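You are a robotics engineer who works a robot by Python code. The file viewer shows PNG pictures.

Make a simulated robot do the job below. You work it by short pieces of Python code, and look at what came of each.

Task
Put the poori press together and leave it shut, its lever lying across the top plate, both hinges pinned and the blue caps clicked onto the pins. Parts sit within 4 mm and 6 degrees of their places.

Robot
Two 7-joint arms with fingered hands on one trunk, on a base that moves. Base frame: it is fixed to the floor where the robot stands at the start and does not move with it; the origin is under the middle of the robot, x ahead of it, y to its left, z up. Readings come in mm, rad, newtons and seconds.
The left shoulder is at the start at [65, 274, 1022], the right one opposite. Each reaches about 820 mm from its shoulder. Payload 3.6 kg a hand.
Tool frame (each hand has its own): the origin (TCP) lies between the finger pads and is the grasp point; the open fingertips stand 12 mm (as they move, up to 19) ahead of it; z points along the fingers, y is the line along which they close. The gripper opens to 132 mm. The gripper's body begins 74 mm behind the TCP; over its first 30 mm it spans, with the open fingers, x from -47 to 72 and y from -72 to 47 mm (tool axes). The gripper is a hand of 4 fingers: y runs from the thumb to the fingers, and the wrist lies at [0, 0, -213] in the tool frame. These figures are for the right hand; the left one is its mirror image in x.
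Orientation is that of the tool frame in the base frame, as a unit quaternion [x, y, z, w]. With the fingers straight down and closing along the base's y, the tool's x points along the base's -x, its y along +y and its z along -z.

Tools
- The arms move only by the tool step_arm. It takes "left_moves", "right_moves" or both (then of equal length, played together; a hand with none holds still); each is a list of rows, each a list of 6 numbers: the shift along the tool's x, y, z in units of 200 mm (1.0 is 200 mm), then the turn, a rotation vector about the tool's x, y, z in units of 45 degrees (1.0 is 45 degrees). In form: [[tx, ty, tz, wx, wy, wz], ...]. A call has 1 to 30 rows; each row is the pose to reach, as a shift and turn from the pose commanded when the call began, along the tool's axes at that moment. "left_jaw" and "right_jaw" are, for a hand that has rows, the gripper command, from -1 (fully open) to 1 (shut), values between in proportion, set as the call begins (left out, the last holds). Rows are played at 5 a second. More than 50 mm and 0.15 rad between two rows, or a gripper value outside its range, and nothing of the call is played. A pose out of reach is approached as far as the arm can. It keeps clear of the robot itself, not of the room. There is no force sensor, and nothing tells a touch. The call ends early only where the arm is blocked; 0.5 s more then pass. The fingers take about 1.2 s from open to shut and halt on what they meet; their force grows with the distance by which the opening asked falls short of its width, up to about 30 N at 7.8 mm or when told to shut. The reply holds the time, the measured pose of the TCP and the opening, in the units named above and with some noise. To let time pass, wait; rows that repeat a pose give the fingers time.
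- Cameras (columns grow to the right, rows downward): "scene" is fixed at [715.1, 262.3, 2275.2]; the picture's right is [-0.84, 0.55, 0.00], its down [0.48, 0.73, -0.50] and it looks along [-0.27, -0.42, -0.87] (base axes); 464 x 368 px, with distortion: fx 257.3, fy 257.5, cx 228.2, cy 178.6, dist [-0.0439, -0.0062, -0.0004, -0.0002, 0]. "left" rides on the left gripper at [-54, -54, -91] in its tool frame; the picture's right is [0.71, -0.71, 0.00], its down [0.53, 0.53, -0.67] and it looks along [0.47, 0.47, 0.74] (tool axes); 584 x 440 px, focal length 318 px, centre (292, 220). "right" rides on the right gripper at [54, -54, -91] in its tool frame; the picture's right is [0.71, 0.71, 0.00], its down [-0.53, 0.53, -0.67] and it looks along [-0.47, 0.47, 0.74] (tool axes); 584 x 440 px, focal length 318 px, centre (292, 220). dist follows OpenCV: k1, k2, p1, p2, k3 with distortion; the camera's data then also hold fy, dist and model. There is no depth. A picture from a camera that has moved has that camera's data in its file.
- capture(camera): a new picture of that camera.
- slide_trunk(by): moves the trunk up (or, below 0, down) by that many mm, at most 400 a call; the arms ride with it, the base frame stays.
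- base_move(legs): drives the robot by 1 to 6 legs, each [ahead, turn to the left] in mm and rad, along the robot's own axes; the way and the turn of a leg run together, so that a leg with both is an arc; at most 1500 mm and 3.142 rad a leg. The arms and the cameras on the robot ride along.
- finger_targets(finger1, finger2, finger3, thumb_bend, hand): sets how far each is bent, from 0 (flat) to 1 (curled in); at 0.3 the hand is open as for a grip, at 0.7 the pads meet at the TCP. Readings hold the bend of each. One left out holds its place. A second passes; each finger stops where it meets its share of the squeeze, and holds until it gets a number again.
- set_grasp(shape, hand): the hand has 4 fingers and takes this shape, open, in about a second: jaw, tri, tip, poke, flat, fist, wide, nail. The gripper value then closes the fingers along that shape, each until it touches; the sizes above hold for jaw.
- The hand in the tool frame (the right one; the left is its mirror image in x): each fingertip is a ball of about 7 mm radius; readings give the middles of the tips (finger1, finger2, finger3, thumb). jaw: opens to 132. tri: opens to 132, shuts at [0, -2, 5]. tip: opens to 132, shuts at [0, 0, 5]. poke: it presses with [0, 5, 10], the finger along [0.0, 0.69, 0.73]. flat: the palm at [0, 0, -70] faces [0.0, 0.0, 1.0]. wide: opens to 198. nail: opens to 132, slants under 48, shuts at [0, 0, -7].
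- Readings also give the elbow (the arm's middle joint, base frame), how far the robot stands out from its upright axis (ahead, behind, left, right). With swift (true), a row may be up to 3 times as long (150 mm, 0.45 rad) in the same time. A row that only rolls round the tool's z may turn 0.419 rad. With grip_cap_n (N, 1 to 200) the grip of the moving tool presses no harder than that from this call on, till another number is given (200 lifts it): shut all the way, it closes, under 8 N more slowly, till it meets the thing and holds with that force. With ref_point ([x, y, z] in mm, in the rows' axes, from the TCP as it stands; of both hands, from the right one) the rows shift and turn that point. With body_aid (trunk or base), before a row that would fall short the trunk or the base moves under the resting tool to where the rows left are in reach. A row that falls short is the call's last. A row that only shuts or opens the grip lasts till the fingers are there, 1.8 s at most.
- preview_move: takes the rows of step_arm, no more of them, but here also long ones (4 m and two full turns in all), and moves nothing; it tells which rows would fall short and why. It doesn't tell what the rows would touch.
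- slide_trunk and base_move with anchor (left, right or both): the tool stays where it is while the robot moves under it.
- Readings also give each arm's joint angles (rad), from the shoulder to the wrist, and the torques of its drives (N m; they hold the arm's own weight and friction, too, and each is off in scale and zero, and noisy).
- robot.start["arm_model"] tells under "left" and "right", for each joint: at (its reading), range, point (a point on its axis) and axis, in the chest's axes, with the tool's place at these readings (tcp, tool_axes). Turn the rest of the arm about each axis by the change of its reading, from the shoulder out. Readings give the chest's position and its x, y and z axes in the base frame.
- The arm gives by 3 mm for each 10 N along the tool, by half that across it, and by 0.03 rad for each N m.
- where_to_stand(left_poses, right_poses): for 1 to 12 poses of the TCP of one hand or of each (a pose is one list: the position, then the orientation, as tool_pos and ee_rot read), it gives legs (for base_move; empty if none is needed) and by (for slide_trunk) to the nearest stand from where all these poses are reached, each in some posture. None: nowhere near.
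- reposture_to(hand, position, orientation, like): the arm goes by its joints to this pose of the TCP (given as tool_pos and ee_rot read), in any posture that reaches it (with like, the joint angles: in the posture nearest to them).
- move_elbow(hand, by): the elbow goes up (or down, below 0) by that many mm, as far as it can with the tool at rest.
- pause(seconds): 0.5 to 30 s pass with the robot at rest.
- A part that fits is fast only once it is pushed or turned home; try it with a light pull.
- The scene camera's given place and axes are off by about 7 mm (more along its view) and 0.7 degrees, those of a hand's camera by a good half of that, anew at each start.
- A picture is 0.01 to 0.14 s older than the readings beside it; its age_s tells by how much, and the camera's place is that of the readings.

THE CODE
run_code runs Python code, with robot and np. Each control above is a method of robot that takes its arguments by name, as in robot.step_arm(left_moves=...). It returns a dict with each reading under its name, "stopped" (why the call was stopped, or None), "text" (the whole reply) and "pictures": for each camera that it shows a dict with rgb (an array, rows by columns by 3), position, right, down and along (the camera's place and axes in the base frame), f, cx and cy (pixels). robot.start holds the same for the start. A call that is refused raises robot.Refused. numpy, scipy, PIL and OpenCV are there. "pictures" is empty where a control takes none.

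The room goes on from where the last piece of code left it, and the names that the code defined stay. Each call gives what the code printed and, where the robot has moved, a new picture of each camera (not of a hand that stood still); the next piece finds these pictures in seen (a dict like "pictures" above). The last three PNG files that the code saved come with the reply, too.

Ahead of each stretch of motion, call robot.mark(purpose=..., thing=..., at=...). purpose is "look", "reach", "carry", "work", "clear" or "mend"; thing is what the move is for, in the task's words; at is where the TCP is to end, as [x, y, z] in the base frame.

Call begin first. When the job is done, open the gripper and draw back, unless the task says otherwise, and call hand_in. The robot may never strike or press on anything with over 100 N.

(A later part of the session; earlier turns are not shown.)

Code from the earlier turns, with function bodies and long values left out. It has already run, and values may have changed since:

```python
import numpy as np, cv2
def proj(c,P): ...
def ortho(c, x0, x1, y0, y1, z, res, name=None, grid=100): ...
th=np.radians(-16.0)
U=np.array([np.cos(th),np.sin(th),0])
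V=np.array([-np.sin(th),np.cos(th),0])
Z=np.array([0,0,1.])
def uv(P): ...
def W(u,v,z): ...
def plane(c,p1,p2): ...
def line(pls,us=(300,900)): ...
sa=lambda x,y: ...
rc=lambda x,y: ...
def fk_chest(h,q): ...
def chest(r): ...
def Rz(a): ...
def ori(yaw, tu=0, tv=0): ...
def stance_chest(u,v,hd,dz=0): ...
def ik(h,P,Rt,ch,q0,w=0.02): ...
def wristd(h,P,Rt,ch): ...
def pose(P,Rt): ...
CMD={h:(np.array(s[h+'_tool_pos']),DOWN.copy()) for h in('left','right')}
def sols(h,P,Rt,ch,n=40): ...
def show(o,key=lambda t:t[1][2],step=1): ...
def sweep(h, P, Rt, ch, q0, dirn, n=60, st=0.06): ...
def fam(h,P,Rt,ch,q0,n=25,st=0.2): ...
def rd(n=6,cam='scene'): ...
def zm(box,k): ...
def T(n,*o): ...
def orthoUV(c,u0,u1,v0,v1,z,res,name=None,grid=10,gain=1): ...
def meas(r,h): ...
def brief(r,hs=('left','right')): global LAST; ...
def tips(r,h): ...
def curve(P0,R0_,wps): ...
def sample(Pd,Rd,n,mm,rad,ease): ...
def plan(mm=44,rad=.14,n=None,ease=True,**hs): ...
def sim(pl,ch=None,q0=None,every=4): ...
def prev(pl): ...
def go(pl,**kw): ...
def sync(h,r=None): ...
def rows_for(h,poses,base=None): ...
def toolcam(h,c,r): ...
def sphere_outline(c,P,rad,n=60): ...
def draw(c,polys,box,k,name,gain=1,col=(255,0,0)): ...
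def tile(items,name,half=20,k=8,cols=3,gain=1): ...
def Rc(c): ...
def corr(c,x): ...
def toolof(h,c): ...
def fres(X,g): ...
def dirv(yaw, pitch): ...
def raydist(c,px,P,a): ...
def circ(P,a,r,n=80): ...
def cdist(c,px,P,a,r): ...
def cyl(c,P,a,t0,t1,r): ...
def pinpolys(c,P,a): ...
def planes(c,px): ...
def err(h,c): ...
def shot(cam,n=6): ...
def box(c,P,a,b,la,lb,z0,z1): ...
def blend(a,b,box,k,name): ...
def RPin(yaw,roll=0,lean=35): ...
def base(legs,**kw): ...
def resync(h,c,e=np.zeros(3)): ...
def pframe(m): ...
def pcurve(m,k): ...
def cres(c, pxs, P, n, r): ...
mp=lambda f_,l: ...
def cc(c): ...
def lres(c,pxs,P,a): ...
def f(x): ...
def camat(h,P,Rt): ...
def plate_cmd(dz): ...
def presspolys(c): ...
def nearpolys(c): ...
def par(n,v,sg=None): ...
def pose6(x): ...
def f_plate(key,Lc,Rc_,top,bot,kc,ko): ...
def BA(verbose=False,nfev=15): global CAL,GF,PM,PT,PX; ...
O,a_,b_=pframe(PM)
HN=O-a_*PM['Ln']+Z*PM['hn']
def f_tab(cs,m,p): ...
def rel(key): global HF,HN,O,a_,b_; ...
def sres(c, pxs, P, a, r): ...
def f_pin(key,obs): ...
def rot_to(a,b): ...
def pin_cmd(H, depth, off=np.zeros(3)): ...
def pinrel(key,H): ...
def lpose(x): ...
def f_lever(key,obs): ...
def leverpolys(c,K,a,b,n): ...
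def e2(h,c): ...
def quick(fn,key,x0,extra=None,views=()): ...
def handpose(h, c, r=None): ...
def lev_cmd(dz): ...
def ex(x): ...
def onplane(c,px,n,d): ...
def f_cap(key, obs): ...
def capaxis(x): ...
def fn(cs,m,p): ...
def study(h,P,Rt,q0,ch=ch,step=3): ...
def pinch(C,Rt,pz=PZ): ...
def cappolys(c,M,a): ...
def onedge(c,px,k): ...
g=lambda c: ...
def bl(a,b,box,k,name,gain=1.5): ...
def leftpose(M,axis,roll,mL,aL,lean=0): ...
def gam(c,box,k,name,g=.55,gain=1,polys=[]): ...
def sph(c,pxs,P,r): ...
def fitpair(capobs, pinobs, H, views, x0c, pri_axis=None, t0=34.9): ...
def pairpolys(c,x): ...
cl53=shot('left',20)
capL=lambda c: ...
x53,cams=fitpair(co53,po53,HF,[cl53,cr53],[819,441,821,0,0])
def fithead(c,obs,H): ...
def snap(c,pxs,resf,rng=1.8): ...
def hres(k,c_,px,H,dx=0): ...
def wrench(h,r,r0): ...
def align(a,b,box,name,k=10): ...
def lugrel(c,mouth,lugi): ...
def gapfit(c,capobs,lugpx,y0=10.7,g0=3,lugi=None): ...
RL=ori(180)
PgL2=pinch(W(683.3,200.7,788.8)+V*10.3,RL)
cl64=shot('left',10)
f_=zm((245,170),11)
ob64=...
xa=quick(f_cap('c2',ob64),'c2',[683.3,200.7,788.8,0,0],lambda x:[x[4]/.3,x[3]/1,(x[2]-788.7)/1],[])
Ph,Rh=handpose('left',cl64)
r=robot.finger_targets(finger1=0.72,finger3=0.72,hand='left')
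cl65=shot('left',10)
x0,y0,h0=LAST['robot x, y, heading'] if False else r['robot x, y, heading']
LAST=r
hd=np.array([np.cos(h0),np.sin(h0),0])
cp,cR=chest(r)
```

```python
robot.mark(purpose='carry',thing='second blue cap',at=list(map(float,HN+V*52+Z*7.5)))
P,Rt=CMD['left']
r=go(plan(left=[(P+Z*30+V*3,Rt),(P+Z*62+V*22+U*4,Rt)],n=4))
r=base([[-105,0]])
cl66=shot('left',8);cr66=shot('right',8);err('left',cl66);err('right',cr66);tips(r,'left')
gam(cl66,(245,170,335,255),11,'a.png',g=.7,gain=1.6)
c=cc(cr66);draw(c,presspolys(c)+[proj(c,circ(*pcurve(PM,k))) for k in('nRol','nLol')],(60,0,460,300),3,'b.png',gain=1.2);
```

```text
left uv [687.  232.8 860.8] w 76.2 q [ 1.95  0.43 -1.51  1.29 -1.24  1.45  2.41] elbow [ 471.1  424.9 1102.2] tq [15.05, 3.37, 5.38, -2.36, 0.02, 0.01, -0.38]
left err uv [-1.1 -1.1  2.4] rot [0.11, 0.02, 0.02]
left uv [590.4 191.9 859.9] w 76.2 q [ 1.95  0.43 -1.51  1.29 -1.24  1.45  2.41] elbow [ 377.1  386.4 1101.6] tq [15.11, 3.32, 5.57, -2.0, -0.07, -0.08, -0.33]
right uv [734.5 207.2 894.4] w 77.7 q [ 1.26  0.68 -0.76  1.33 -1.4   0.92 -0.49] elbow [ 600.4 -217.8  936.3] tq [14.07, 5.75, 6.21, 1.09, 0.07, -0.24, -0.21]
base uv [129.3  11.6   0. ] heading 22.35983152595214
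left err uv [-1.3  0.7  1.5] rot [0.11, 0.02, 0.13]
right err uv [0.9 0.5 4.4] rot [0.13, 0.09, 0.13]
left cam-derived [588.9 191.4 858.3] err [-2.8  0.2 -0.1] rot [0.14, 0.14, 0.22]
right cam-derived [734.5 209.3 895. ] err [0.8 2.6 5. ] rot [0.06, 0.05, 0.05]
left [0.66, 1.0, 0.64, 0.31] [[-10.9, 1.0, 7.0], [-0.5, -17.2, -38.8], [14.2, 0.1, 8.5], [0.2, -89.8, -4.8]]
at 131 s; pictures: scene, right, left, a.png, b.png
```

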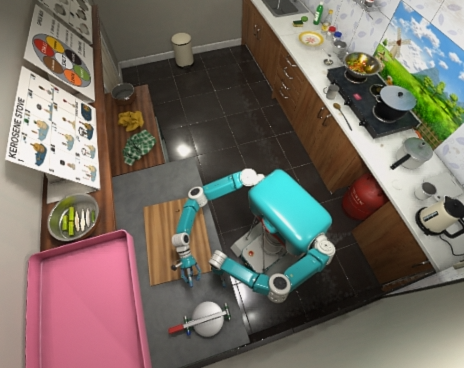

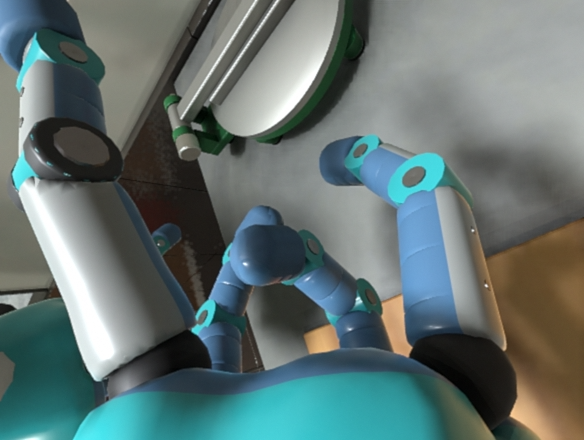

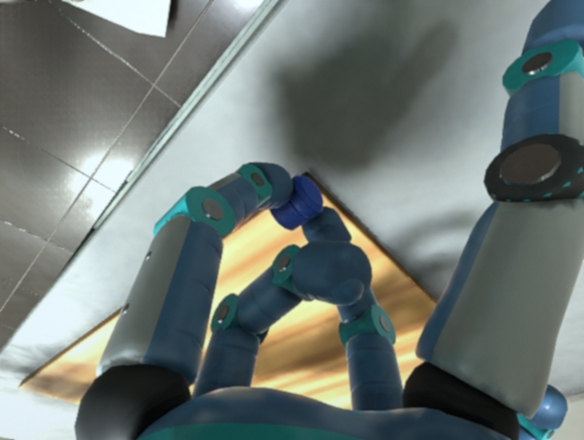

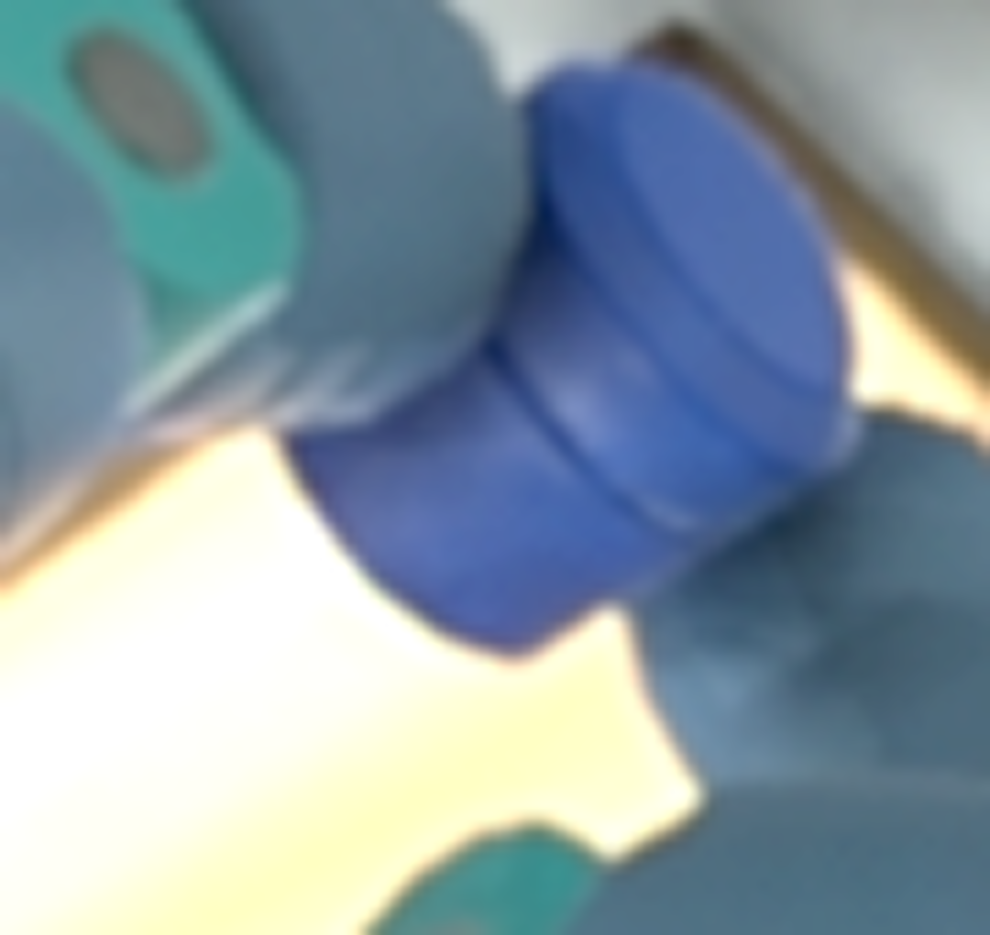

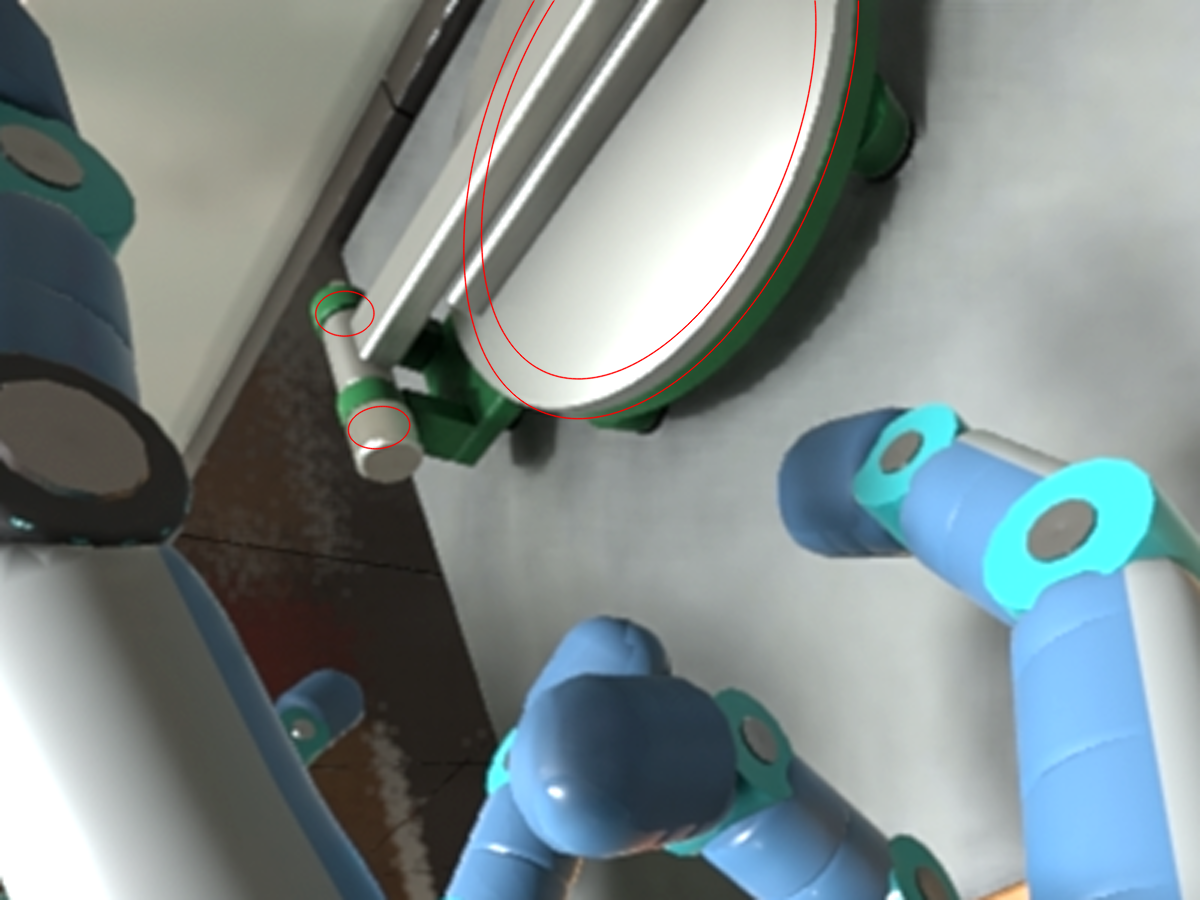

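```python
ob66=[(cl66,'mouth',mp(f_,[(275,440),(330,535),(400,612),(480,660)])),(cl66,'seam',mp(f_,[(495,350),(550,425),(610,490),(675,535)])),
(cl66,'top',mp(f_,[(618,130),(645,220),(710,315),(780,382),(830,398),(856,340),(790,165),(690,75)])),(cl66,'cham',mp(f_,[(548,170),(600,290),(680,400),(780,475)])),
 (cl66,'sil',mp(f_,[(570,638),(650,585),(760,512)]))]
Ph,Rh=handpose('left',cl66)
xa=quick(f_cap('c2',[o for o in ob66 if o[1]!='cham']),'c2',np.r_[uv(Ph+Rh@[0,8,8]),0,0],lambda x:[x[3]/3,x[4]/5,((Rh.T@(W(*x[:3])+capaxis(x)*8-Ph))[0]-1.2)/.5],[])
mL2=Rh.T@(W(*xa[:3])-Ph);aL2=Rh.T@capaxis(xa);print(mL2,np.round(aL2,3).tolist())
# same fit on the first cap for comparison
Ph,Rh=handpose('left',cl53)
xq=quick(f_cap('c1',capL(cl53)),'c1',x53[:5],lambda x:[x[3]/3,x[4]/5,((Rh.T@(W(*x[:3])+capaxis(x)*10.5-Ph))[0]+.4)/.5],[])
print(Rh.T@(W(*xq[:3])-Ph),np.round(Rh.T@capaxis(xq),3).tolist(),'true by two views',np.round(Rh.T@capaxis(x53),3).tolist())
```

```text
c2 [589.79, 184.07, 847.98, 2.0, 2.19] [0.4 0.4 0.6 1.  1.1] 
 res [ 0.  -0.1  0.1  0.5 -0.5 -0.8 -0.4  0.4  0.2  0.4  0.1  0.5  0.4 -1.   0.7  0.8  0.3  0.1 -0.3  0.7  0.4 -0. ]
[ 0.9  7.3 10.3] [0.035, -0.999, -0.036]
c1 [819.34, 441.53, 821.8, 0.51, 0.1] [0.6 0.4 0.5 1.1 1. ] 
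 res [-0.9 -0.4 -0.1  0.2 -0.1  0.7  0.2 -0.1 -0.4  0.4 -0.  -0.5  0.1  1.5  0.3 -0.8 -0.1  0.1 -0.3 -0.5  0.2  0.   0.7]
[-0.4 11.9  9.3] [0.034, -0.999, 0.005] true by two views [0.033, -0.999, 0.0]
at 131 s; pictures: none, as the robot has not moved
```

```python
aL2=np.array([.033,-1,-.03]);aL2/=np.linalg.norm(aL2)
PN,RN=leftpose(HN+b_*45.5+Z*.3+a_*.5,b_,-4,mL2,aL2);print(uv(PN))
wl=[(W(597,290,892),RPin(180,-1,0)),(W(605,410,897),RN),(PN+Z*28+V*3,RN),(PN,RN)]
Rv=RPin(180,-12,50);Pv=W(614,322,893)
wr=[(W(675,255,893),RPin(180,-8,55)),(Pv,Rv)]
N=16
pll=plan(left=wl,n=N)['left'];plr=[CMD['right']]*6+plan(right=wr,n=N-6)['right']
pl={'left':pll,'right':plr};sim(pl,every=3);prev(pl)
def seg(p,a,b):
    t=np.clip((p-a)@(b-a)/((b-a)@(b-a)),0,1);return np.linalg.norm(p-a-t*(b-a))
def handpts(h,P,Rt):
    s=1 if h=='right' else -1
    L=[((0,-90,-5),7),((0,-79,-20),9),((0,-65,-47),11),((20,0,5),7),((-20,0,5),7),((43,0,-35),10),((-43,0,-35),10),((0,22,-36),10),((54*s,-57,-100),28)]+[((0,0,-z),50) for z in(100,130,160,190,213)]
    return [(P+Rt@np.array(p,float),r_) for p,r_ in L]
def handgap(a,b):return min(np.linalg.norm(p-q)-r1-r2 for p,r1 in handpts('left',*a) for q,r2 in handpts('right',*b))
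print([round(handgap(a,b)) for a,b in zip(pll,plr)])
print([uv(a[0]).round().tolist() for a in pll])
```

```text
[608.5 453.8 850.1]
left 2 [ 1.94  0.53 -1.51  1.28 -1.23  1.49  2.3 ] el [ 364.1  411.4 1106.6] e 0.0 m 0.51
left 5 [ 1.92  0.63 -1.51  1.25 -1.22  1.54  2.17] el [ 349.   440.1 1108.8] e 0.0 m 0.46
left 8 [ 1.89  0.7  -1.51  1.14 -1.21  1.59  2.02] el [ 338.5  460.1 1103.3] e 0.0 m 0.41
left 11 [ 1.85  0.73 -1.53  0.97 -1.21  1.64  1.84] el [ 334.4  469.8 1094.8] e 0.0 m 0.36
left 14 [ 1.78  0.73 -1.54  0.92 -1.24  1.6   1.75] el [ 334.4  477.6 1073.7] e 0.0 m 0.41
left 15 [ 1.77  0.73 -1.55  0.93 -1.25  1.58  1.76] el [ 334.6  478.4 1070.1] e 0.0 m 0.43
right 2 [ 1.25  0.68 -0.76  1.32 -1.4   0.91 -0.5 ] el [ 599.2 -220.9  931.8] e 0.0 m 1.08
right 5 [ 1.25  0.68 -0.76  1.32 -1.4   0.91 -0.5 ] el [ 599.2 -220.9  931.8] e 0.0 m 1.08
right 8 [ 1.31  0.64 -0.83  1.38 -1.48  0.91 -0.32] el [ 601.1 -202.2  942.2] e 0.0 m 1.04
right 11 [ 1.39  0.55 -0.9   1.38 -1.54  0.92 -0.16] el [ 599.3 -167.   954.1] e 0.0 m 0.95
right 14 [ 1.47  0.44 -0.95  1.31 -1.57  0.94 -0.06] el [ 591.1 -125.8  965.8] e 0.0 m 0.84
right 15 [ 1.48  0.42 -0.95  1.29 -1.57  0.94 -0.05] el [ 589.2 -119.3  967.4] e 0.0 m 0.82
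preview: every row is in reach
left fingertips at the last pose, as now bent (base frame): [[696.0, 272.0, 846.0], [714.0, 286.0, 891.0], [720.0, 266.0, 844.0], [729.0, 357.0, 854.0]]
right fingertips at the last pose, as now bent (base frame): [[698.0, 141.0, 889.0], [681.0, 121.0, 935.0], [661.0, 151.0, 898.0], [708.0, 189.0, 968.0]]
[43, 51, 63, 77, 89, 95, 93, 83, 74, 68, 64, 61, 59, 50, 34, 26]
[[592.0, 201.0, 863.0], [593.0, 219.0, 872.0], [594.0, 239.0, 880.0], [595.0, 259.0, 886.0], [596.0, 279.0, 891.0], [598.0, 300.0, 893.0], [599.0, 320.0, 894.0], [600.0, 341.0, 895.0], [602.0, 362.0, 896.0], [603.0, 383.0, 897.0], [605.0, 404.0, 897.0], [606.0, 424.0, 895.0], [608.0, 444.0, 889.0], [609.0, 457.0, 875.0], [609.0, 455.0, 858.0], [609.0, 454.0, 850.0]]
at 131 s; pictures: scene
```

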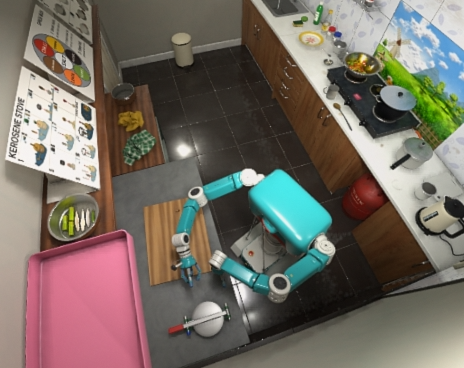

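```python
robot.mark(purpose='carry',thing='second blue cap',at=list(map(float,PN)))
r=go(pl);tips(r,'left')
cr67=shot('right',20);cl67=shot('left',20);err('right',cr67);err('left',cl67)
q=proj(cc(cr67),HN+b_*42)[0];bxr=(int(q[0])-27,int(q[1])-27,int(q[0])+28,int(q[1])+28);print(bxr)
gam(cr67,bxr,18,'a.png',gain=1.6)
bxl=(222,168,332,273);gam(cl67,bxl,10,'b.png',g=.7,gain=1.5);
```

```text
left uv [605.2 454.6 852.7] w 76.0 q [ 1.78  0.74 -1.54  0.97 -1.25  1.58  1.79] elbow [ 328.3  485.4 1072.2] tq [16.74, 2.61, 4.69, -2.01, -0.06, -0.08, -0.33]
right uv [615.  324.9 898.7] w 77.7 q [ 1.49  0.42 -0.95  1.29 -1.56  0.95 -0.04] elbow [ 589.7 -118.   969.5] tq [14.5, 4.64, 5.99, 1.11, -0.16, -0.44, -0.11]
left err uv [-3.3  0.8  2.6] rot [0.19, -0.15, 0.3]
right err uv [1.  2.9 5.7] rot [-0.06, -0.06, 0.02]
left [0.66, 1.0, 0.64, 0.31] [[-10.9, 1.0, 7.0], [-0.5, -17.2, -38.8], [14.2, 0.1, 8.5], [0.2, -89.8, -4.8]]
right cam-derived [613.9 325.1 898.7] err [-0.1  3.1  5.7] rot [0.09, 0.07, 0.02]
left cam-derived [605.6 454.8 852.3] err [-2.9  1.   2.2] rot [0.32, 0.07, 0.36]
(243, 17, 298, 72)
at 135 s; pictures: scene, right, left, a.png, b.png
```

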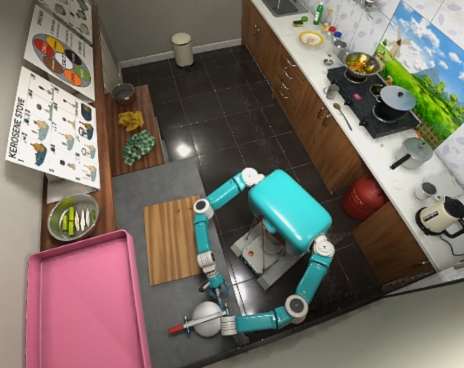

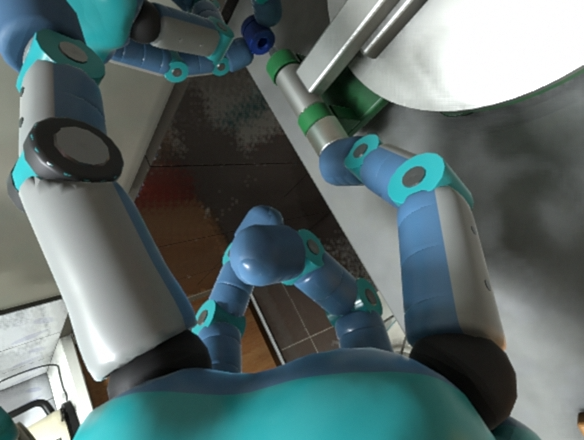

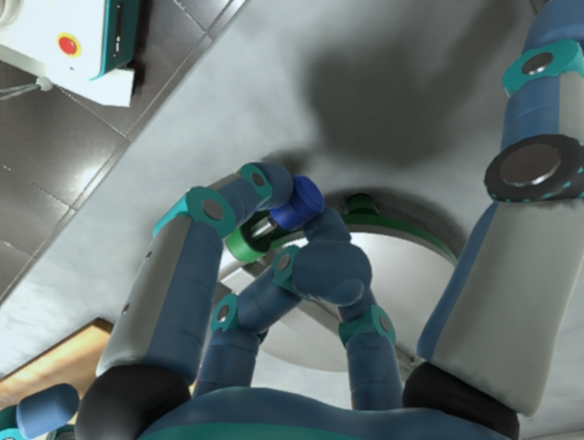

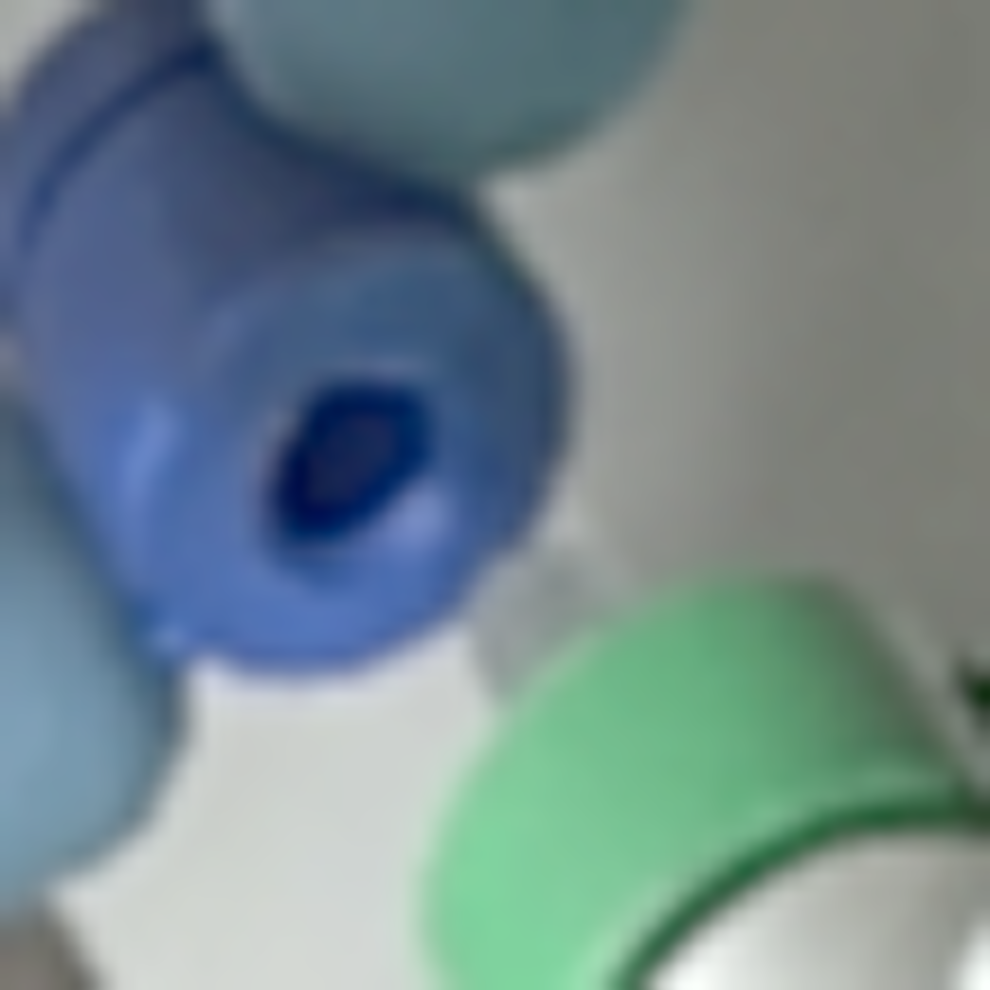

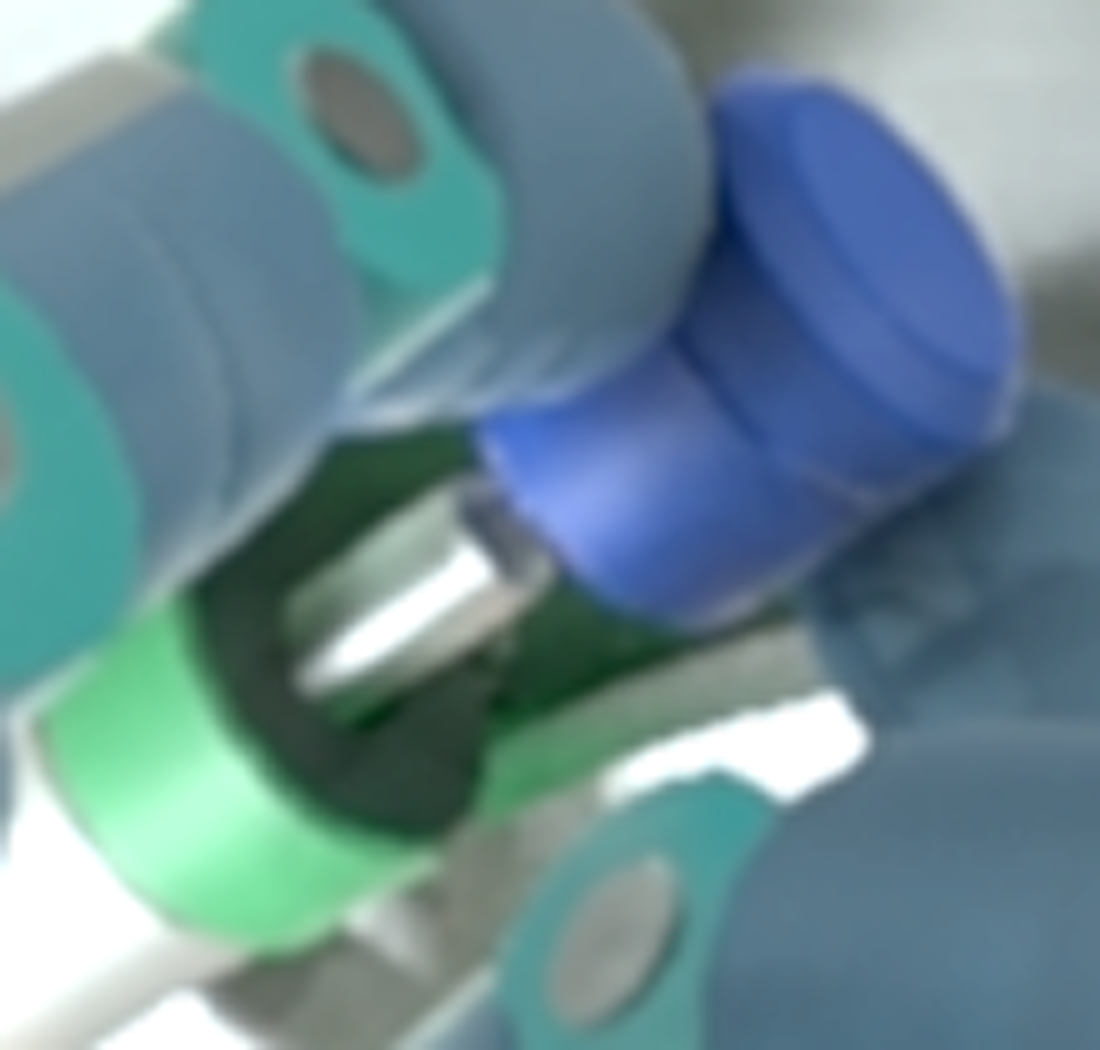

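```python
fr=zm(bxr,18);fl=zm(bxl,10)
co67=[(cl67,'mouth',mp(fl,[(477,440),(520,520),(590,590),(670,625)])),(cl67,'seam',mp(fl,[(685,340),(740,415),(800,468),(865,497)])),
 (cl67,'top',mp(fl,[(790,135),(820,220),(880,305),(945,362),(995,378),(1020,315),(955,168),(860,85)])),(cl67,'sil',mp(fl,[(740,605),(810,560),(920,487)])),
 (cr67,'sil',mp(fr,[(30,420),(85,520),(135,615),(495,205),(535,275)])),(cr67,'mouth',mp(fr,[(572,390),(545,515),(460,615),(320,682),(210,668),(135,480),(220,310),(380,230)])),
 (cr67,'seam',mp(fr,[(25,245),(60,170),(125,105),(195,62)])),(cr67,'hole0',mp(fr,[(352,465)]))]
po67=[(cl67,'sil',mp(fl,[(440,490),(380,532),(315,580),(520,612),(460,655),(400,695)])),(cl67,'ball',mp(fl,[(470,478),(550,580)])),
 (cl67,'lugo',mp(fl,[(482,770),(445,832),(370,838),(290,790),(225,700),(192,610),(492,680)])),
 (cr67,'sil',mp(fr,[(475,650),(498,695),(615,585)])),
 (cr67,'lugo',mp(fr,[(422,900),(455,785),(540,675),(650,600),(760,573),(830,585)]))]
x67,cams=fitpair(co67,po67,HN,[cl67,cr67],[606,447,841,0,0])
for c,bx,k,nm in((cams[0],bxl,10,'b.png'),(cams[1],bxr,18,'a.png')):gam(c,bx,k,nm,gain=1.5,polys=pairpolys(c,x67))
```

```text
cap res [ 1.3  2.1  1.9  0.9 -0.8 -0.7 -0.9 -1.1  0.1  0.2  0.2  0.4  0.9  0.7  1.4  1.  -0.1  0.  -0.  -0.2  0.2  0.7  0.3 -0.1 -0.2  0.5  0.3  0.2 -0.2 -0.7  0.3  0.1 -0.1  0.2 -0.  -0.  -0.1 -0.1] 
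pin res [ 0.6  0.6  0.3  0.3  0.7  0.7  0.1 -0.  -1.3 -0.4  0.6  0.7 -0.3 -0.7  1.7 -0.8 -0.4 -1.7  0.5  0.2  0.2  0.2  0.2 -0. ]
cap [606.05, 445.89, 841.73, -0.69, -0.24] sd ang [0.9 1.1] ball rel hinge [-0.17, 35.26, -0.3] r 3.09
mouth - ball centre (a,b,z) [-2.24, 9.96, 2.35] sd [0.23, 0.66, 0.35]
view corr [[-0.9, 0.21, 1.78, -0.02, -0.04, -0.01], [0.8, 0.33, 0.18, -0.02, 0.05, 0.02]]
at 135 s; pictures: b.png, a.png
```

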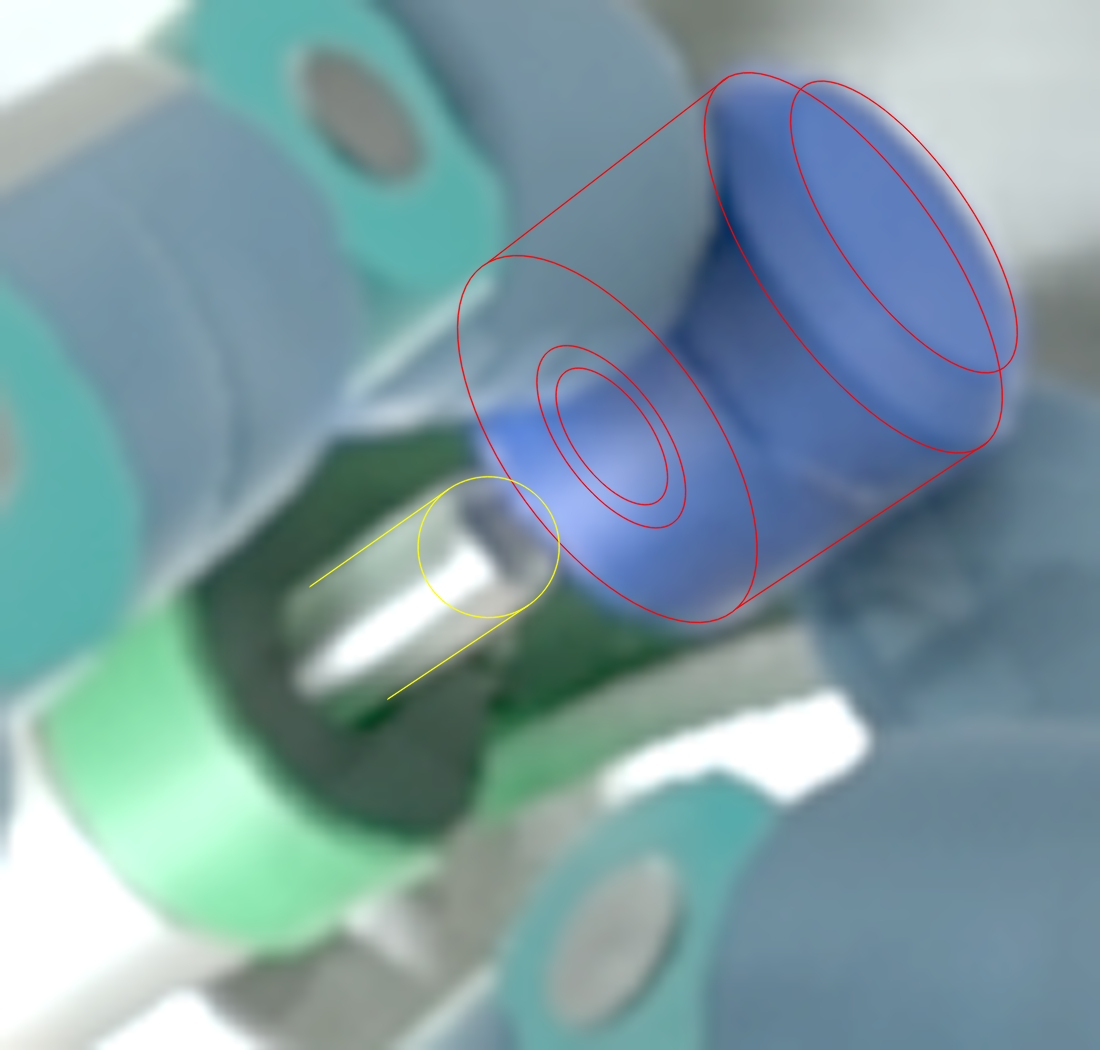

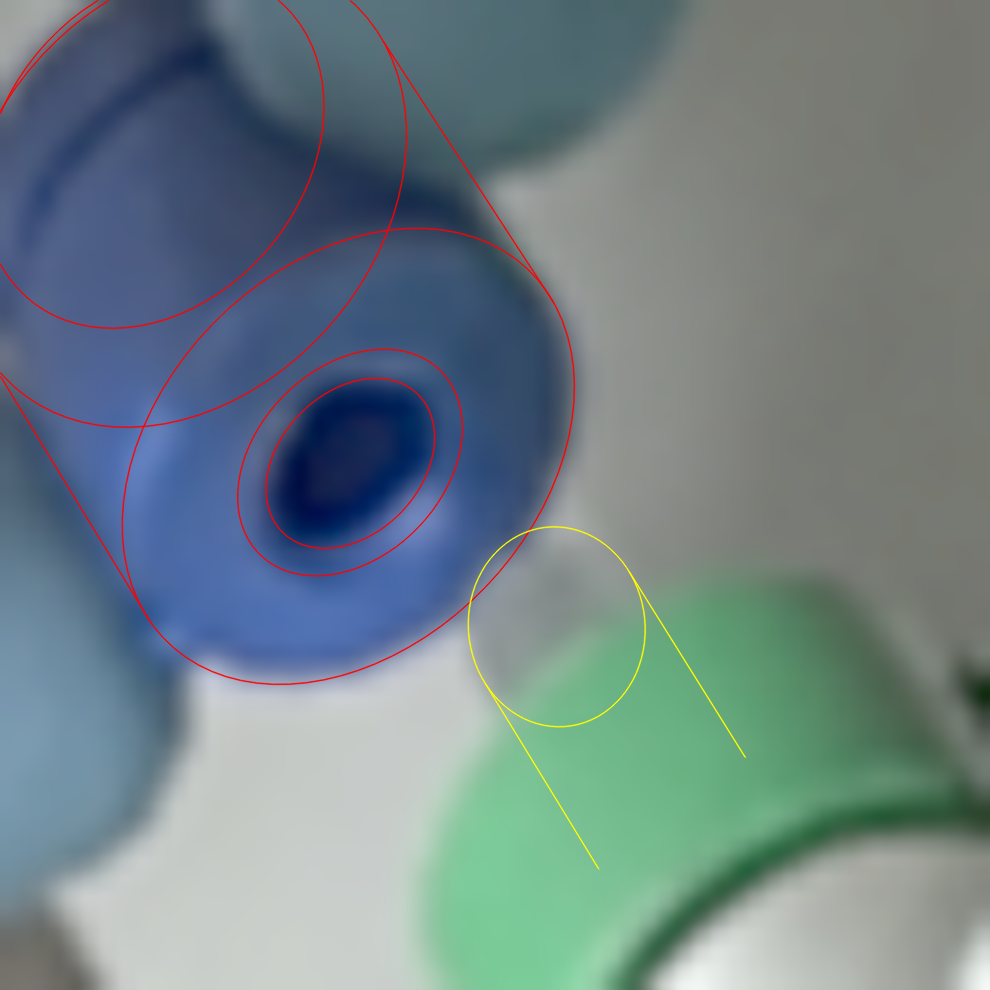

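```python
P,Rt=CMD['left']
r=go(plan(left=[(P+a_*2.2-b_*5-Z*2.2,Rt)],n=2))
cr68=shot('right',20);cl68=shot('left',20);err('left',cl68)
gam(cr68,bxr,18,'a.png',gain=1.6);gam(cl68,bxl,10,'b.png',g=.7,gain=1.5);
```

```text
left uv [607.  448.7 851.2] w 76.0 q [ 1.78  0.74 -1.54  0.97 -1.25  1.58  1.8 ] elbow [ 332.9  482.  1073.2] tq [16.4, 3.5, 4.8, -1.64, -0.06, -0.07, -0.33]
left err uv [-3.7 -0.1  3.3] rot [0.19, -0.15, 0.3]
left cam-derived [606.  448.8 851. ] err [-4.7  0.   3. ] rot [0.2, -0.1, 0.28]
at 136 s; pictures: scene, left, a.png, b.png
```

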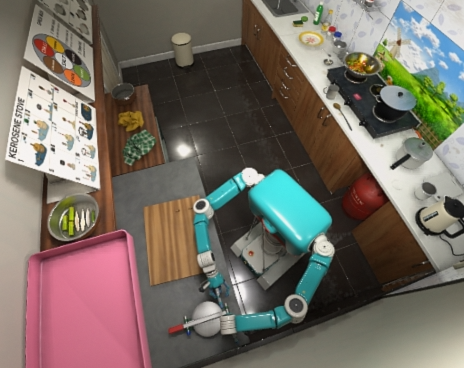

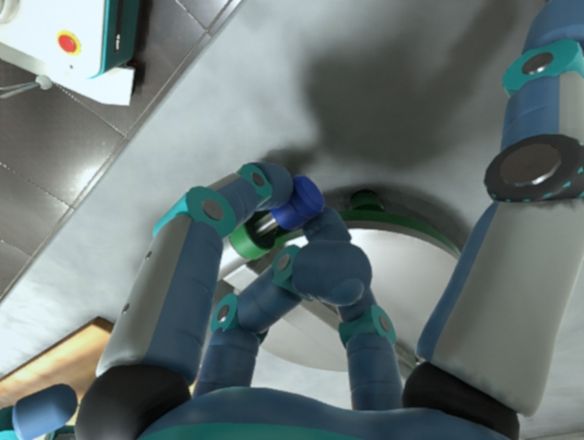

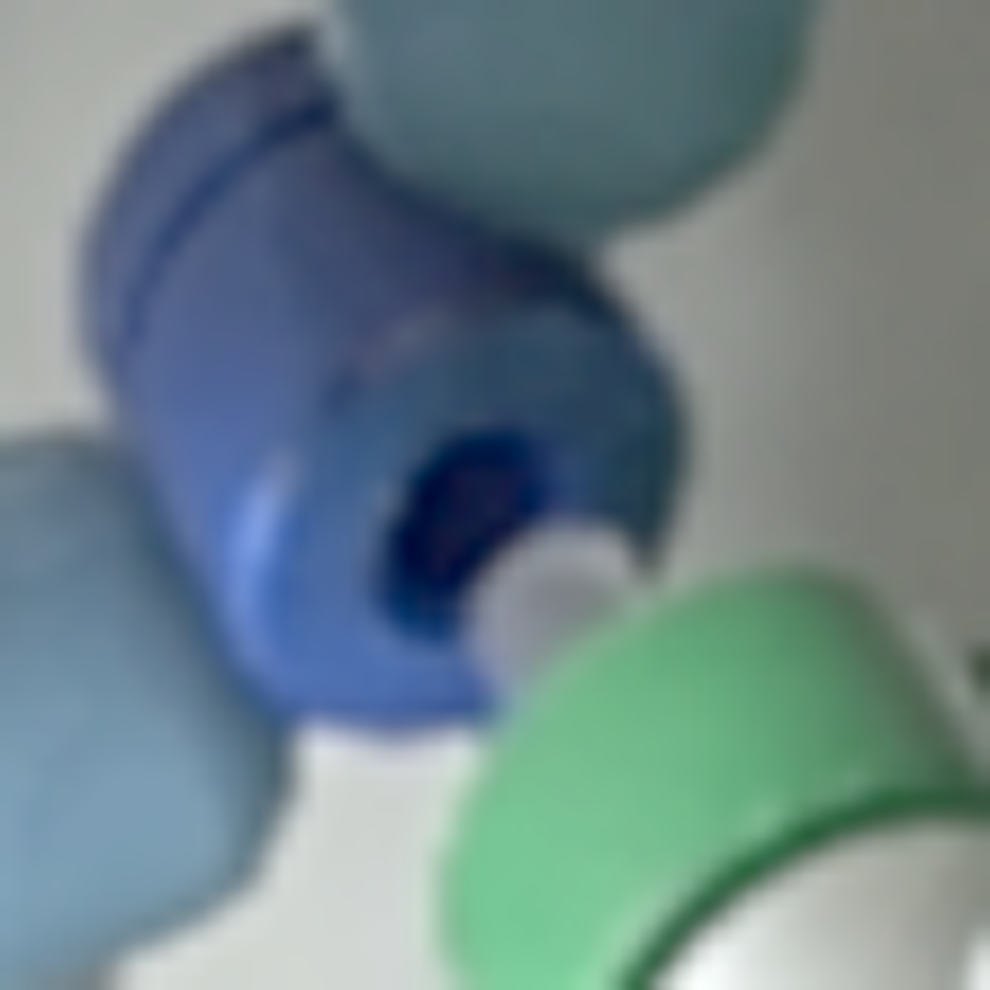

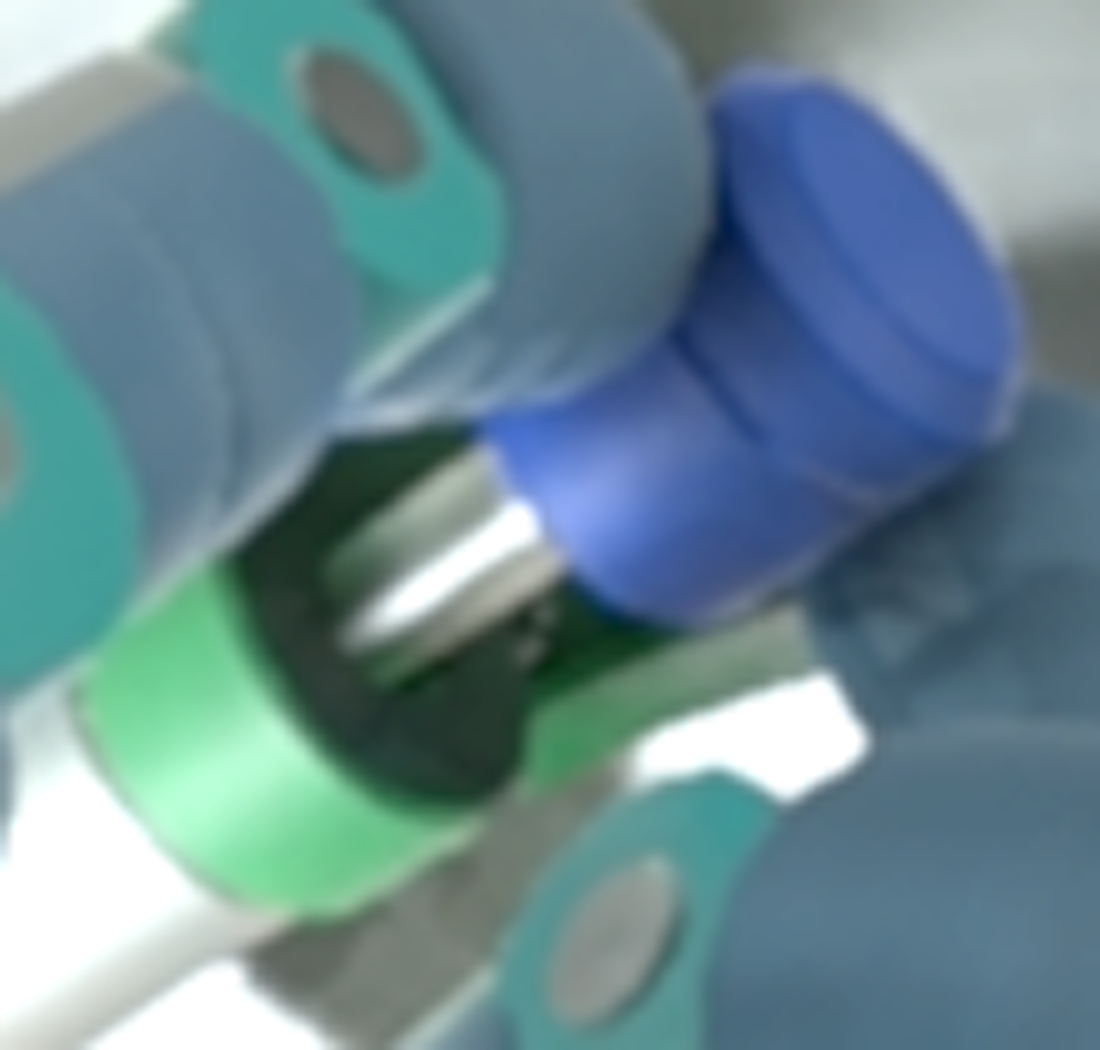

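```python
capL2=lambda c:[(c,k,px) for cc_,k,px in co67 if cc_ is cl67]
co68=capL2(cl68)+[(cr68,'sil',mp(fr,[(110,410),(165,510),(220,620),(605,275),(650,340)])),(cr68,'mouth',mp(fr,[(692,450),(670,560),(430,742),(320,730),(245,560),(330,385),(490,292)])),
 (cr68,'seam',mp(fr,[(128,345),(165,255),(235,175),(315,118)])),(cr68,'hole0',mp(fr,[(468,530)]))]
po68=[(cl68,'sil',mp(fl,[(470,455),(410,497),(350,542),(550,578),(495,618),(435,660)])),
 (cl68,'lugo',mp(fl,[(524,740),(487,800),(412,805),(332,757),(266,665),(232,575),(530,680)])),
 (cr68,'ball',mp(fr,[(462,625),(490,560),(545,525),(600,522),(640,560)])),(cr68,'sil',mp(fr,[(497,688)])),
 (cr68,'lugo',mp(fr,[(437,895),(470,780),(555,668),(665,592),(775,565),(845,577)]))]
x68,cams=fitpair(co68,po68,HN,[cl68,cr68],[608,441,839.5,0,0])
for c,bx,k,nm in((cams[0],bxl,10,'b.png'),(cams[1],bxr,18,'a.png')):gam(c,bx,k,nm,gain=1.5,polys=pairpolys(c,x68))
```

```text
cap res [ 1.3  2.   1.8  0.8 -0.8 -0.6 -0.9 -1.2  0.2  0.3  0.2  0.3  0.9  0.8  1.6  1.1 -0.1  0.1  0.  -0.7 -0.3  0.4 -0.6 -0.4  0.1  0.7  0.2  0.1 -0.4  0.1  0.3  0.1  0.1 -0.1  0.3 -0.2 -0.4] 
pin res [ 0.2  0.3 -0.1 -0.3  0.2  0.4 -1.2 -0.4  0.6  0.8 -0.5 -1.  -0.1  1.1 -0.1 -0.5  0.4  0.4  0.   0.4  0.1  0.1  0.2  0.2  0. ]
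cap [607.22, 441.64, 840.2, -0.38, -0.61] sd ang [0.9 1.1] ball rel hinge [-0.33, 35.47, -0.2] r 3.15
mouth - ball centre (a,b,z) [-0.89, 5.49, 0.72] sd [0.21, 0.47, 0.32]
view corr [[0.78, -0.25, 1.48, 0.01, 0.04, -0.01], [0.69, 0.13, 0.11, -0.01, 0.04, 0.02]]
at 136 s; pictures: b.png, a.png
```

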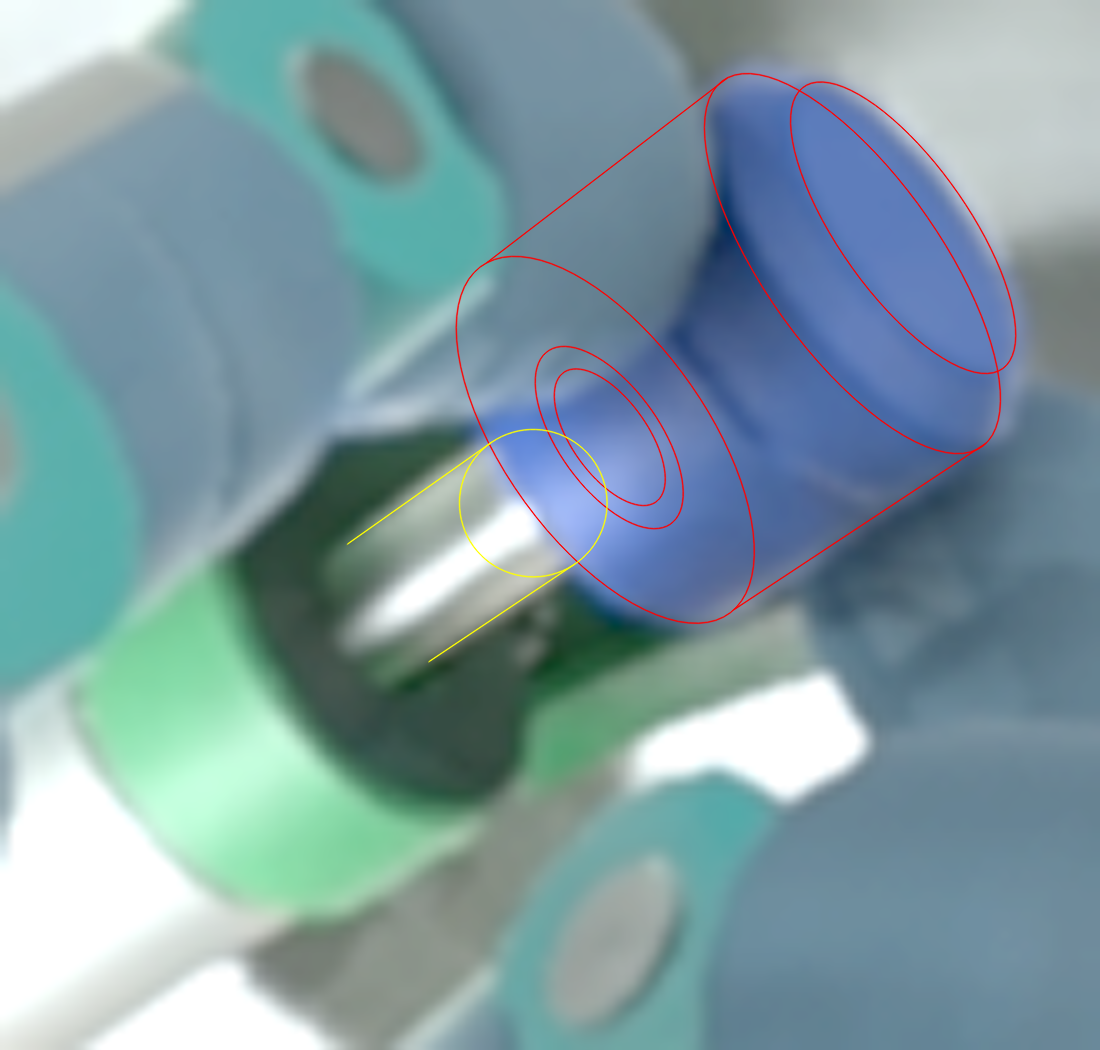

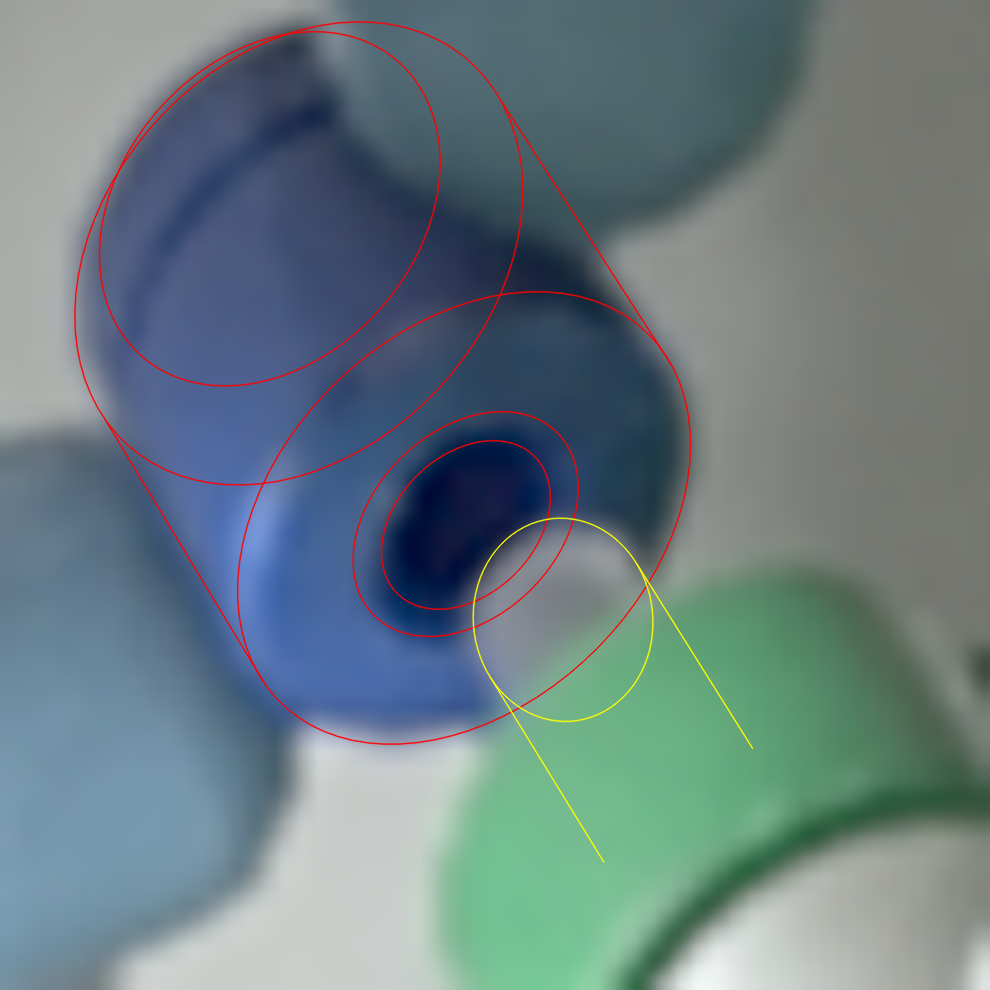

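```python
Rb=RPin(180,-12,76)
HE=HN-b_*(25.84+15.3)
robot.mark(purpose='reach',thing='near hinge pin (to back it)',at=list(map(float,HE-b_*6-Rb[:,2]*5)))
r=robot.finger_targets(finger1=0.71,finger3=0.71,hand='right');brief(r);tips(r,'right')
cr69=shot('right',8);err('right',cr69);gam(cr69,(230,130,380,260),7,'a.png',g=.8);
```

```text
left uv [607.4 448.4 851.5] w 76.0 q [ 1.78  0.73 -1.54  0.97 -1.25  1.58  1.8 ] elbow [ 332.9  482.  1073.2] tq [16.87, 2.67, 4.76, -1.63, -0.09, -0.04, -0.34]
right uv [614.6 324.6 899.2] w 75.4 q [ 1.49  0.42 -0.95  1.3  -1.56  0.95 -0.04] elbow [ 589.7 -118.   969.5] tq [14.55, 4.0, 6.37, 0.58, -0.17, -0.32, -0.13]
right [0.71, 1.0, 0.71, 0.31] [[6.3, -0.5, 3.6], [-0.4, -17.5, -39.2], [-5.5, 0.1, 3.8], [-0.6, -90.3, -5.2]]
right cam-derived [613.3 324.6 899. ] err [-0.7  2.6  6. ] rot [0.14, -0.05, -0.07]
at 137 s; pictures: scene, a.png
```

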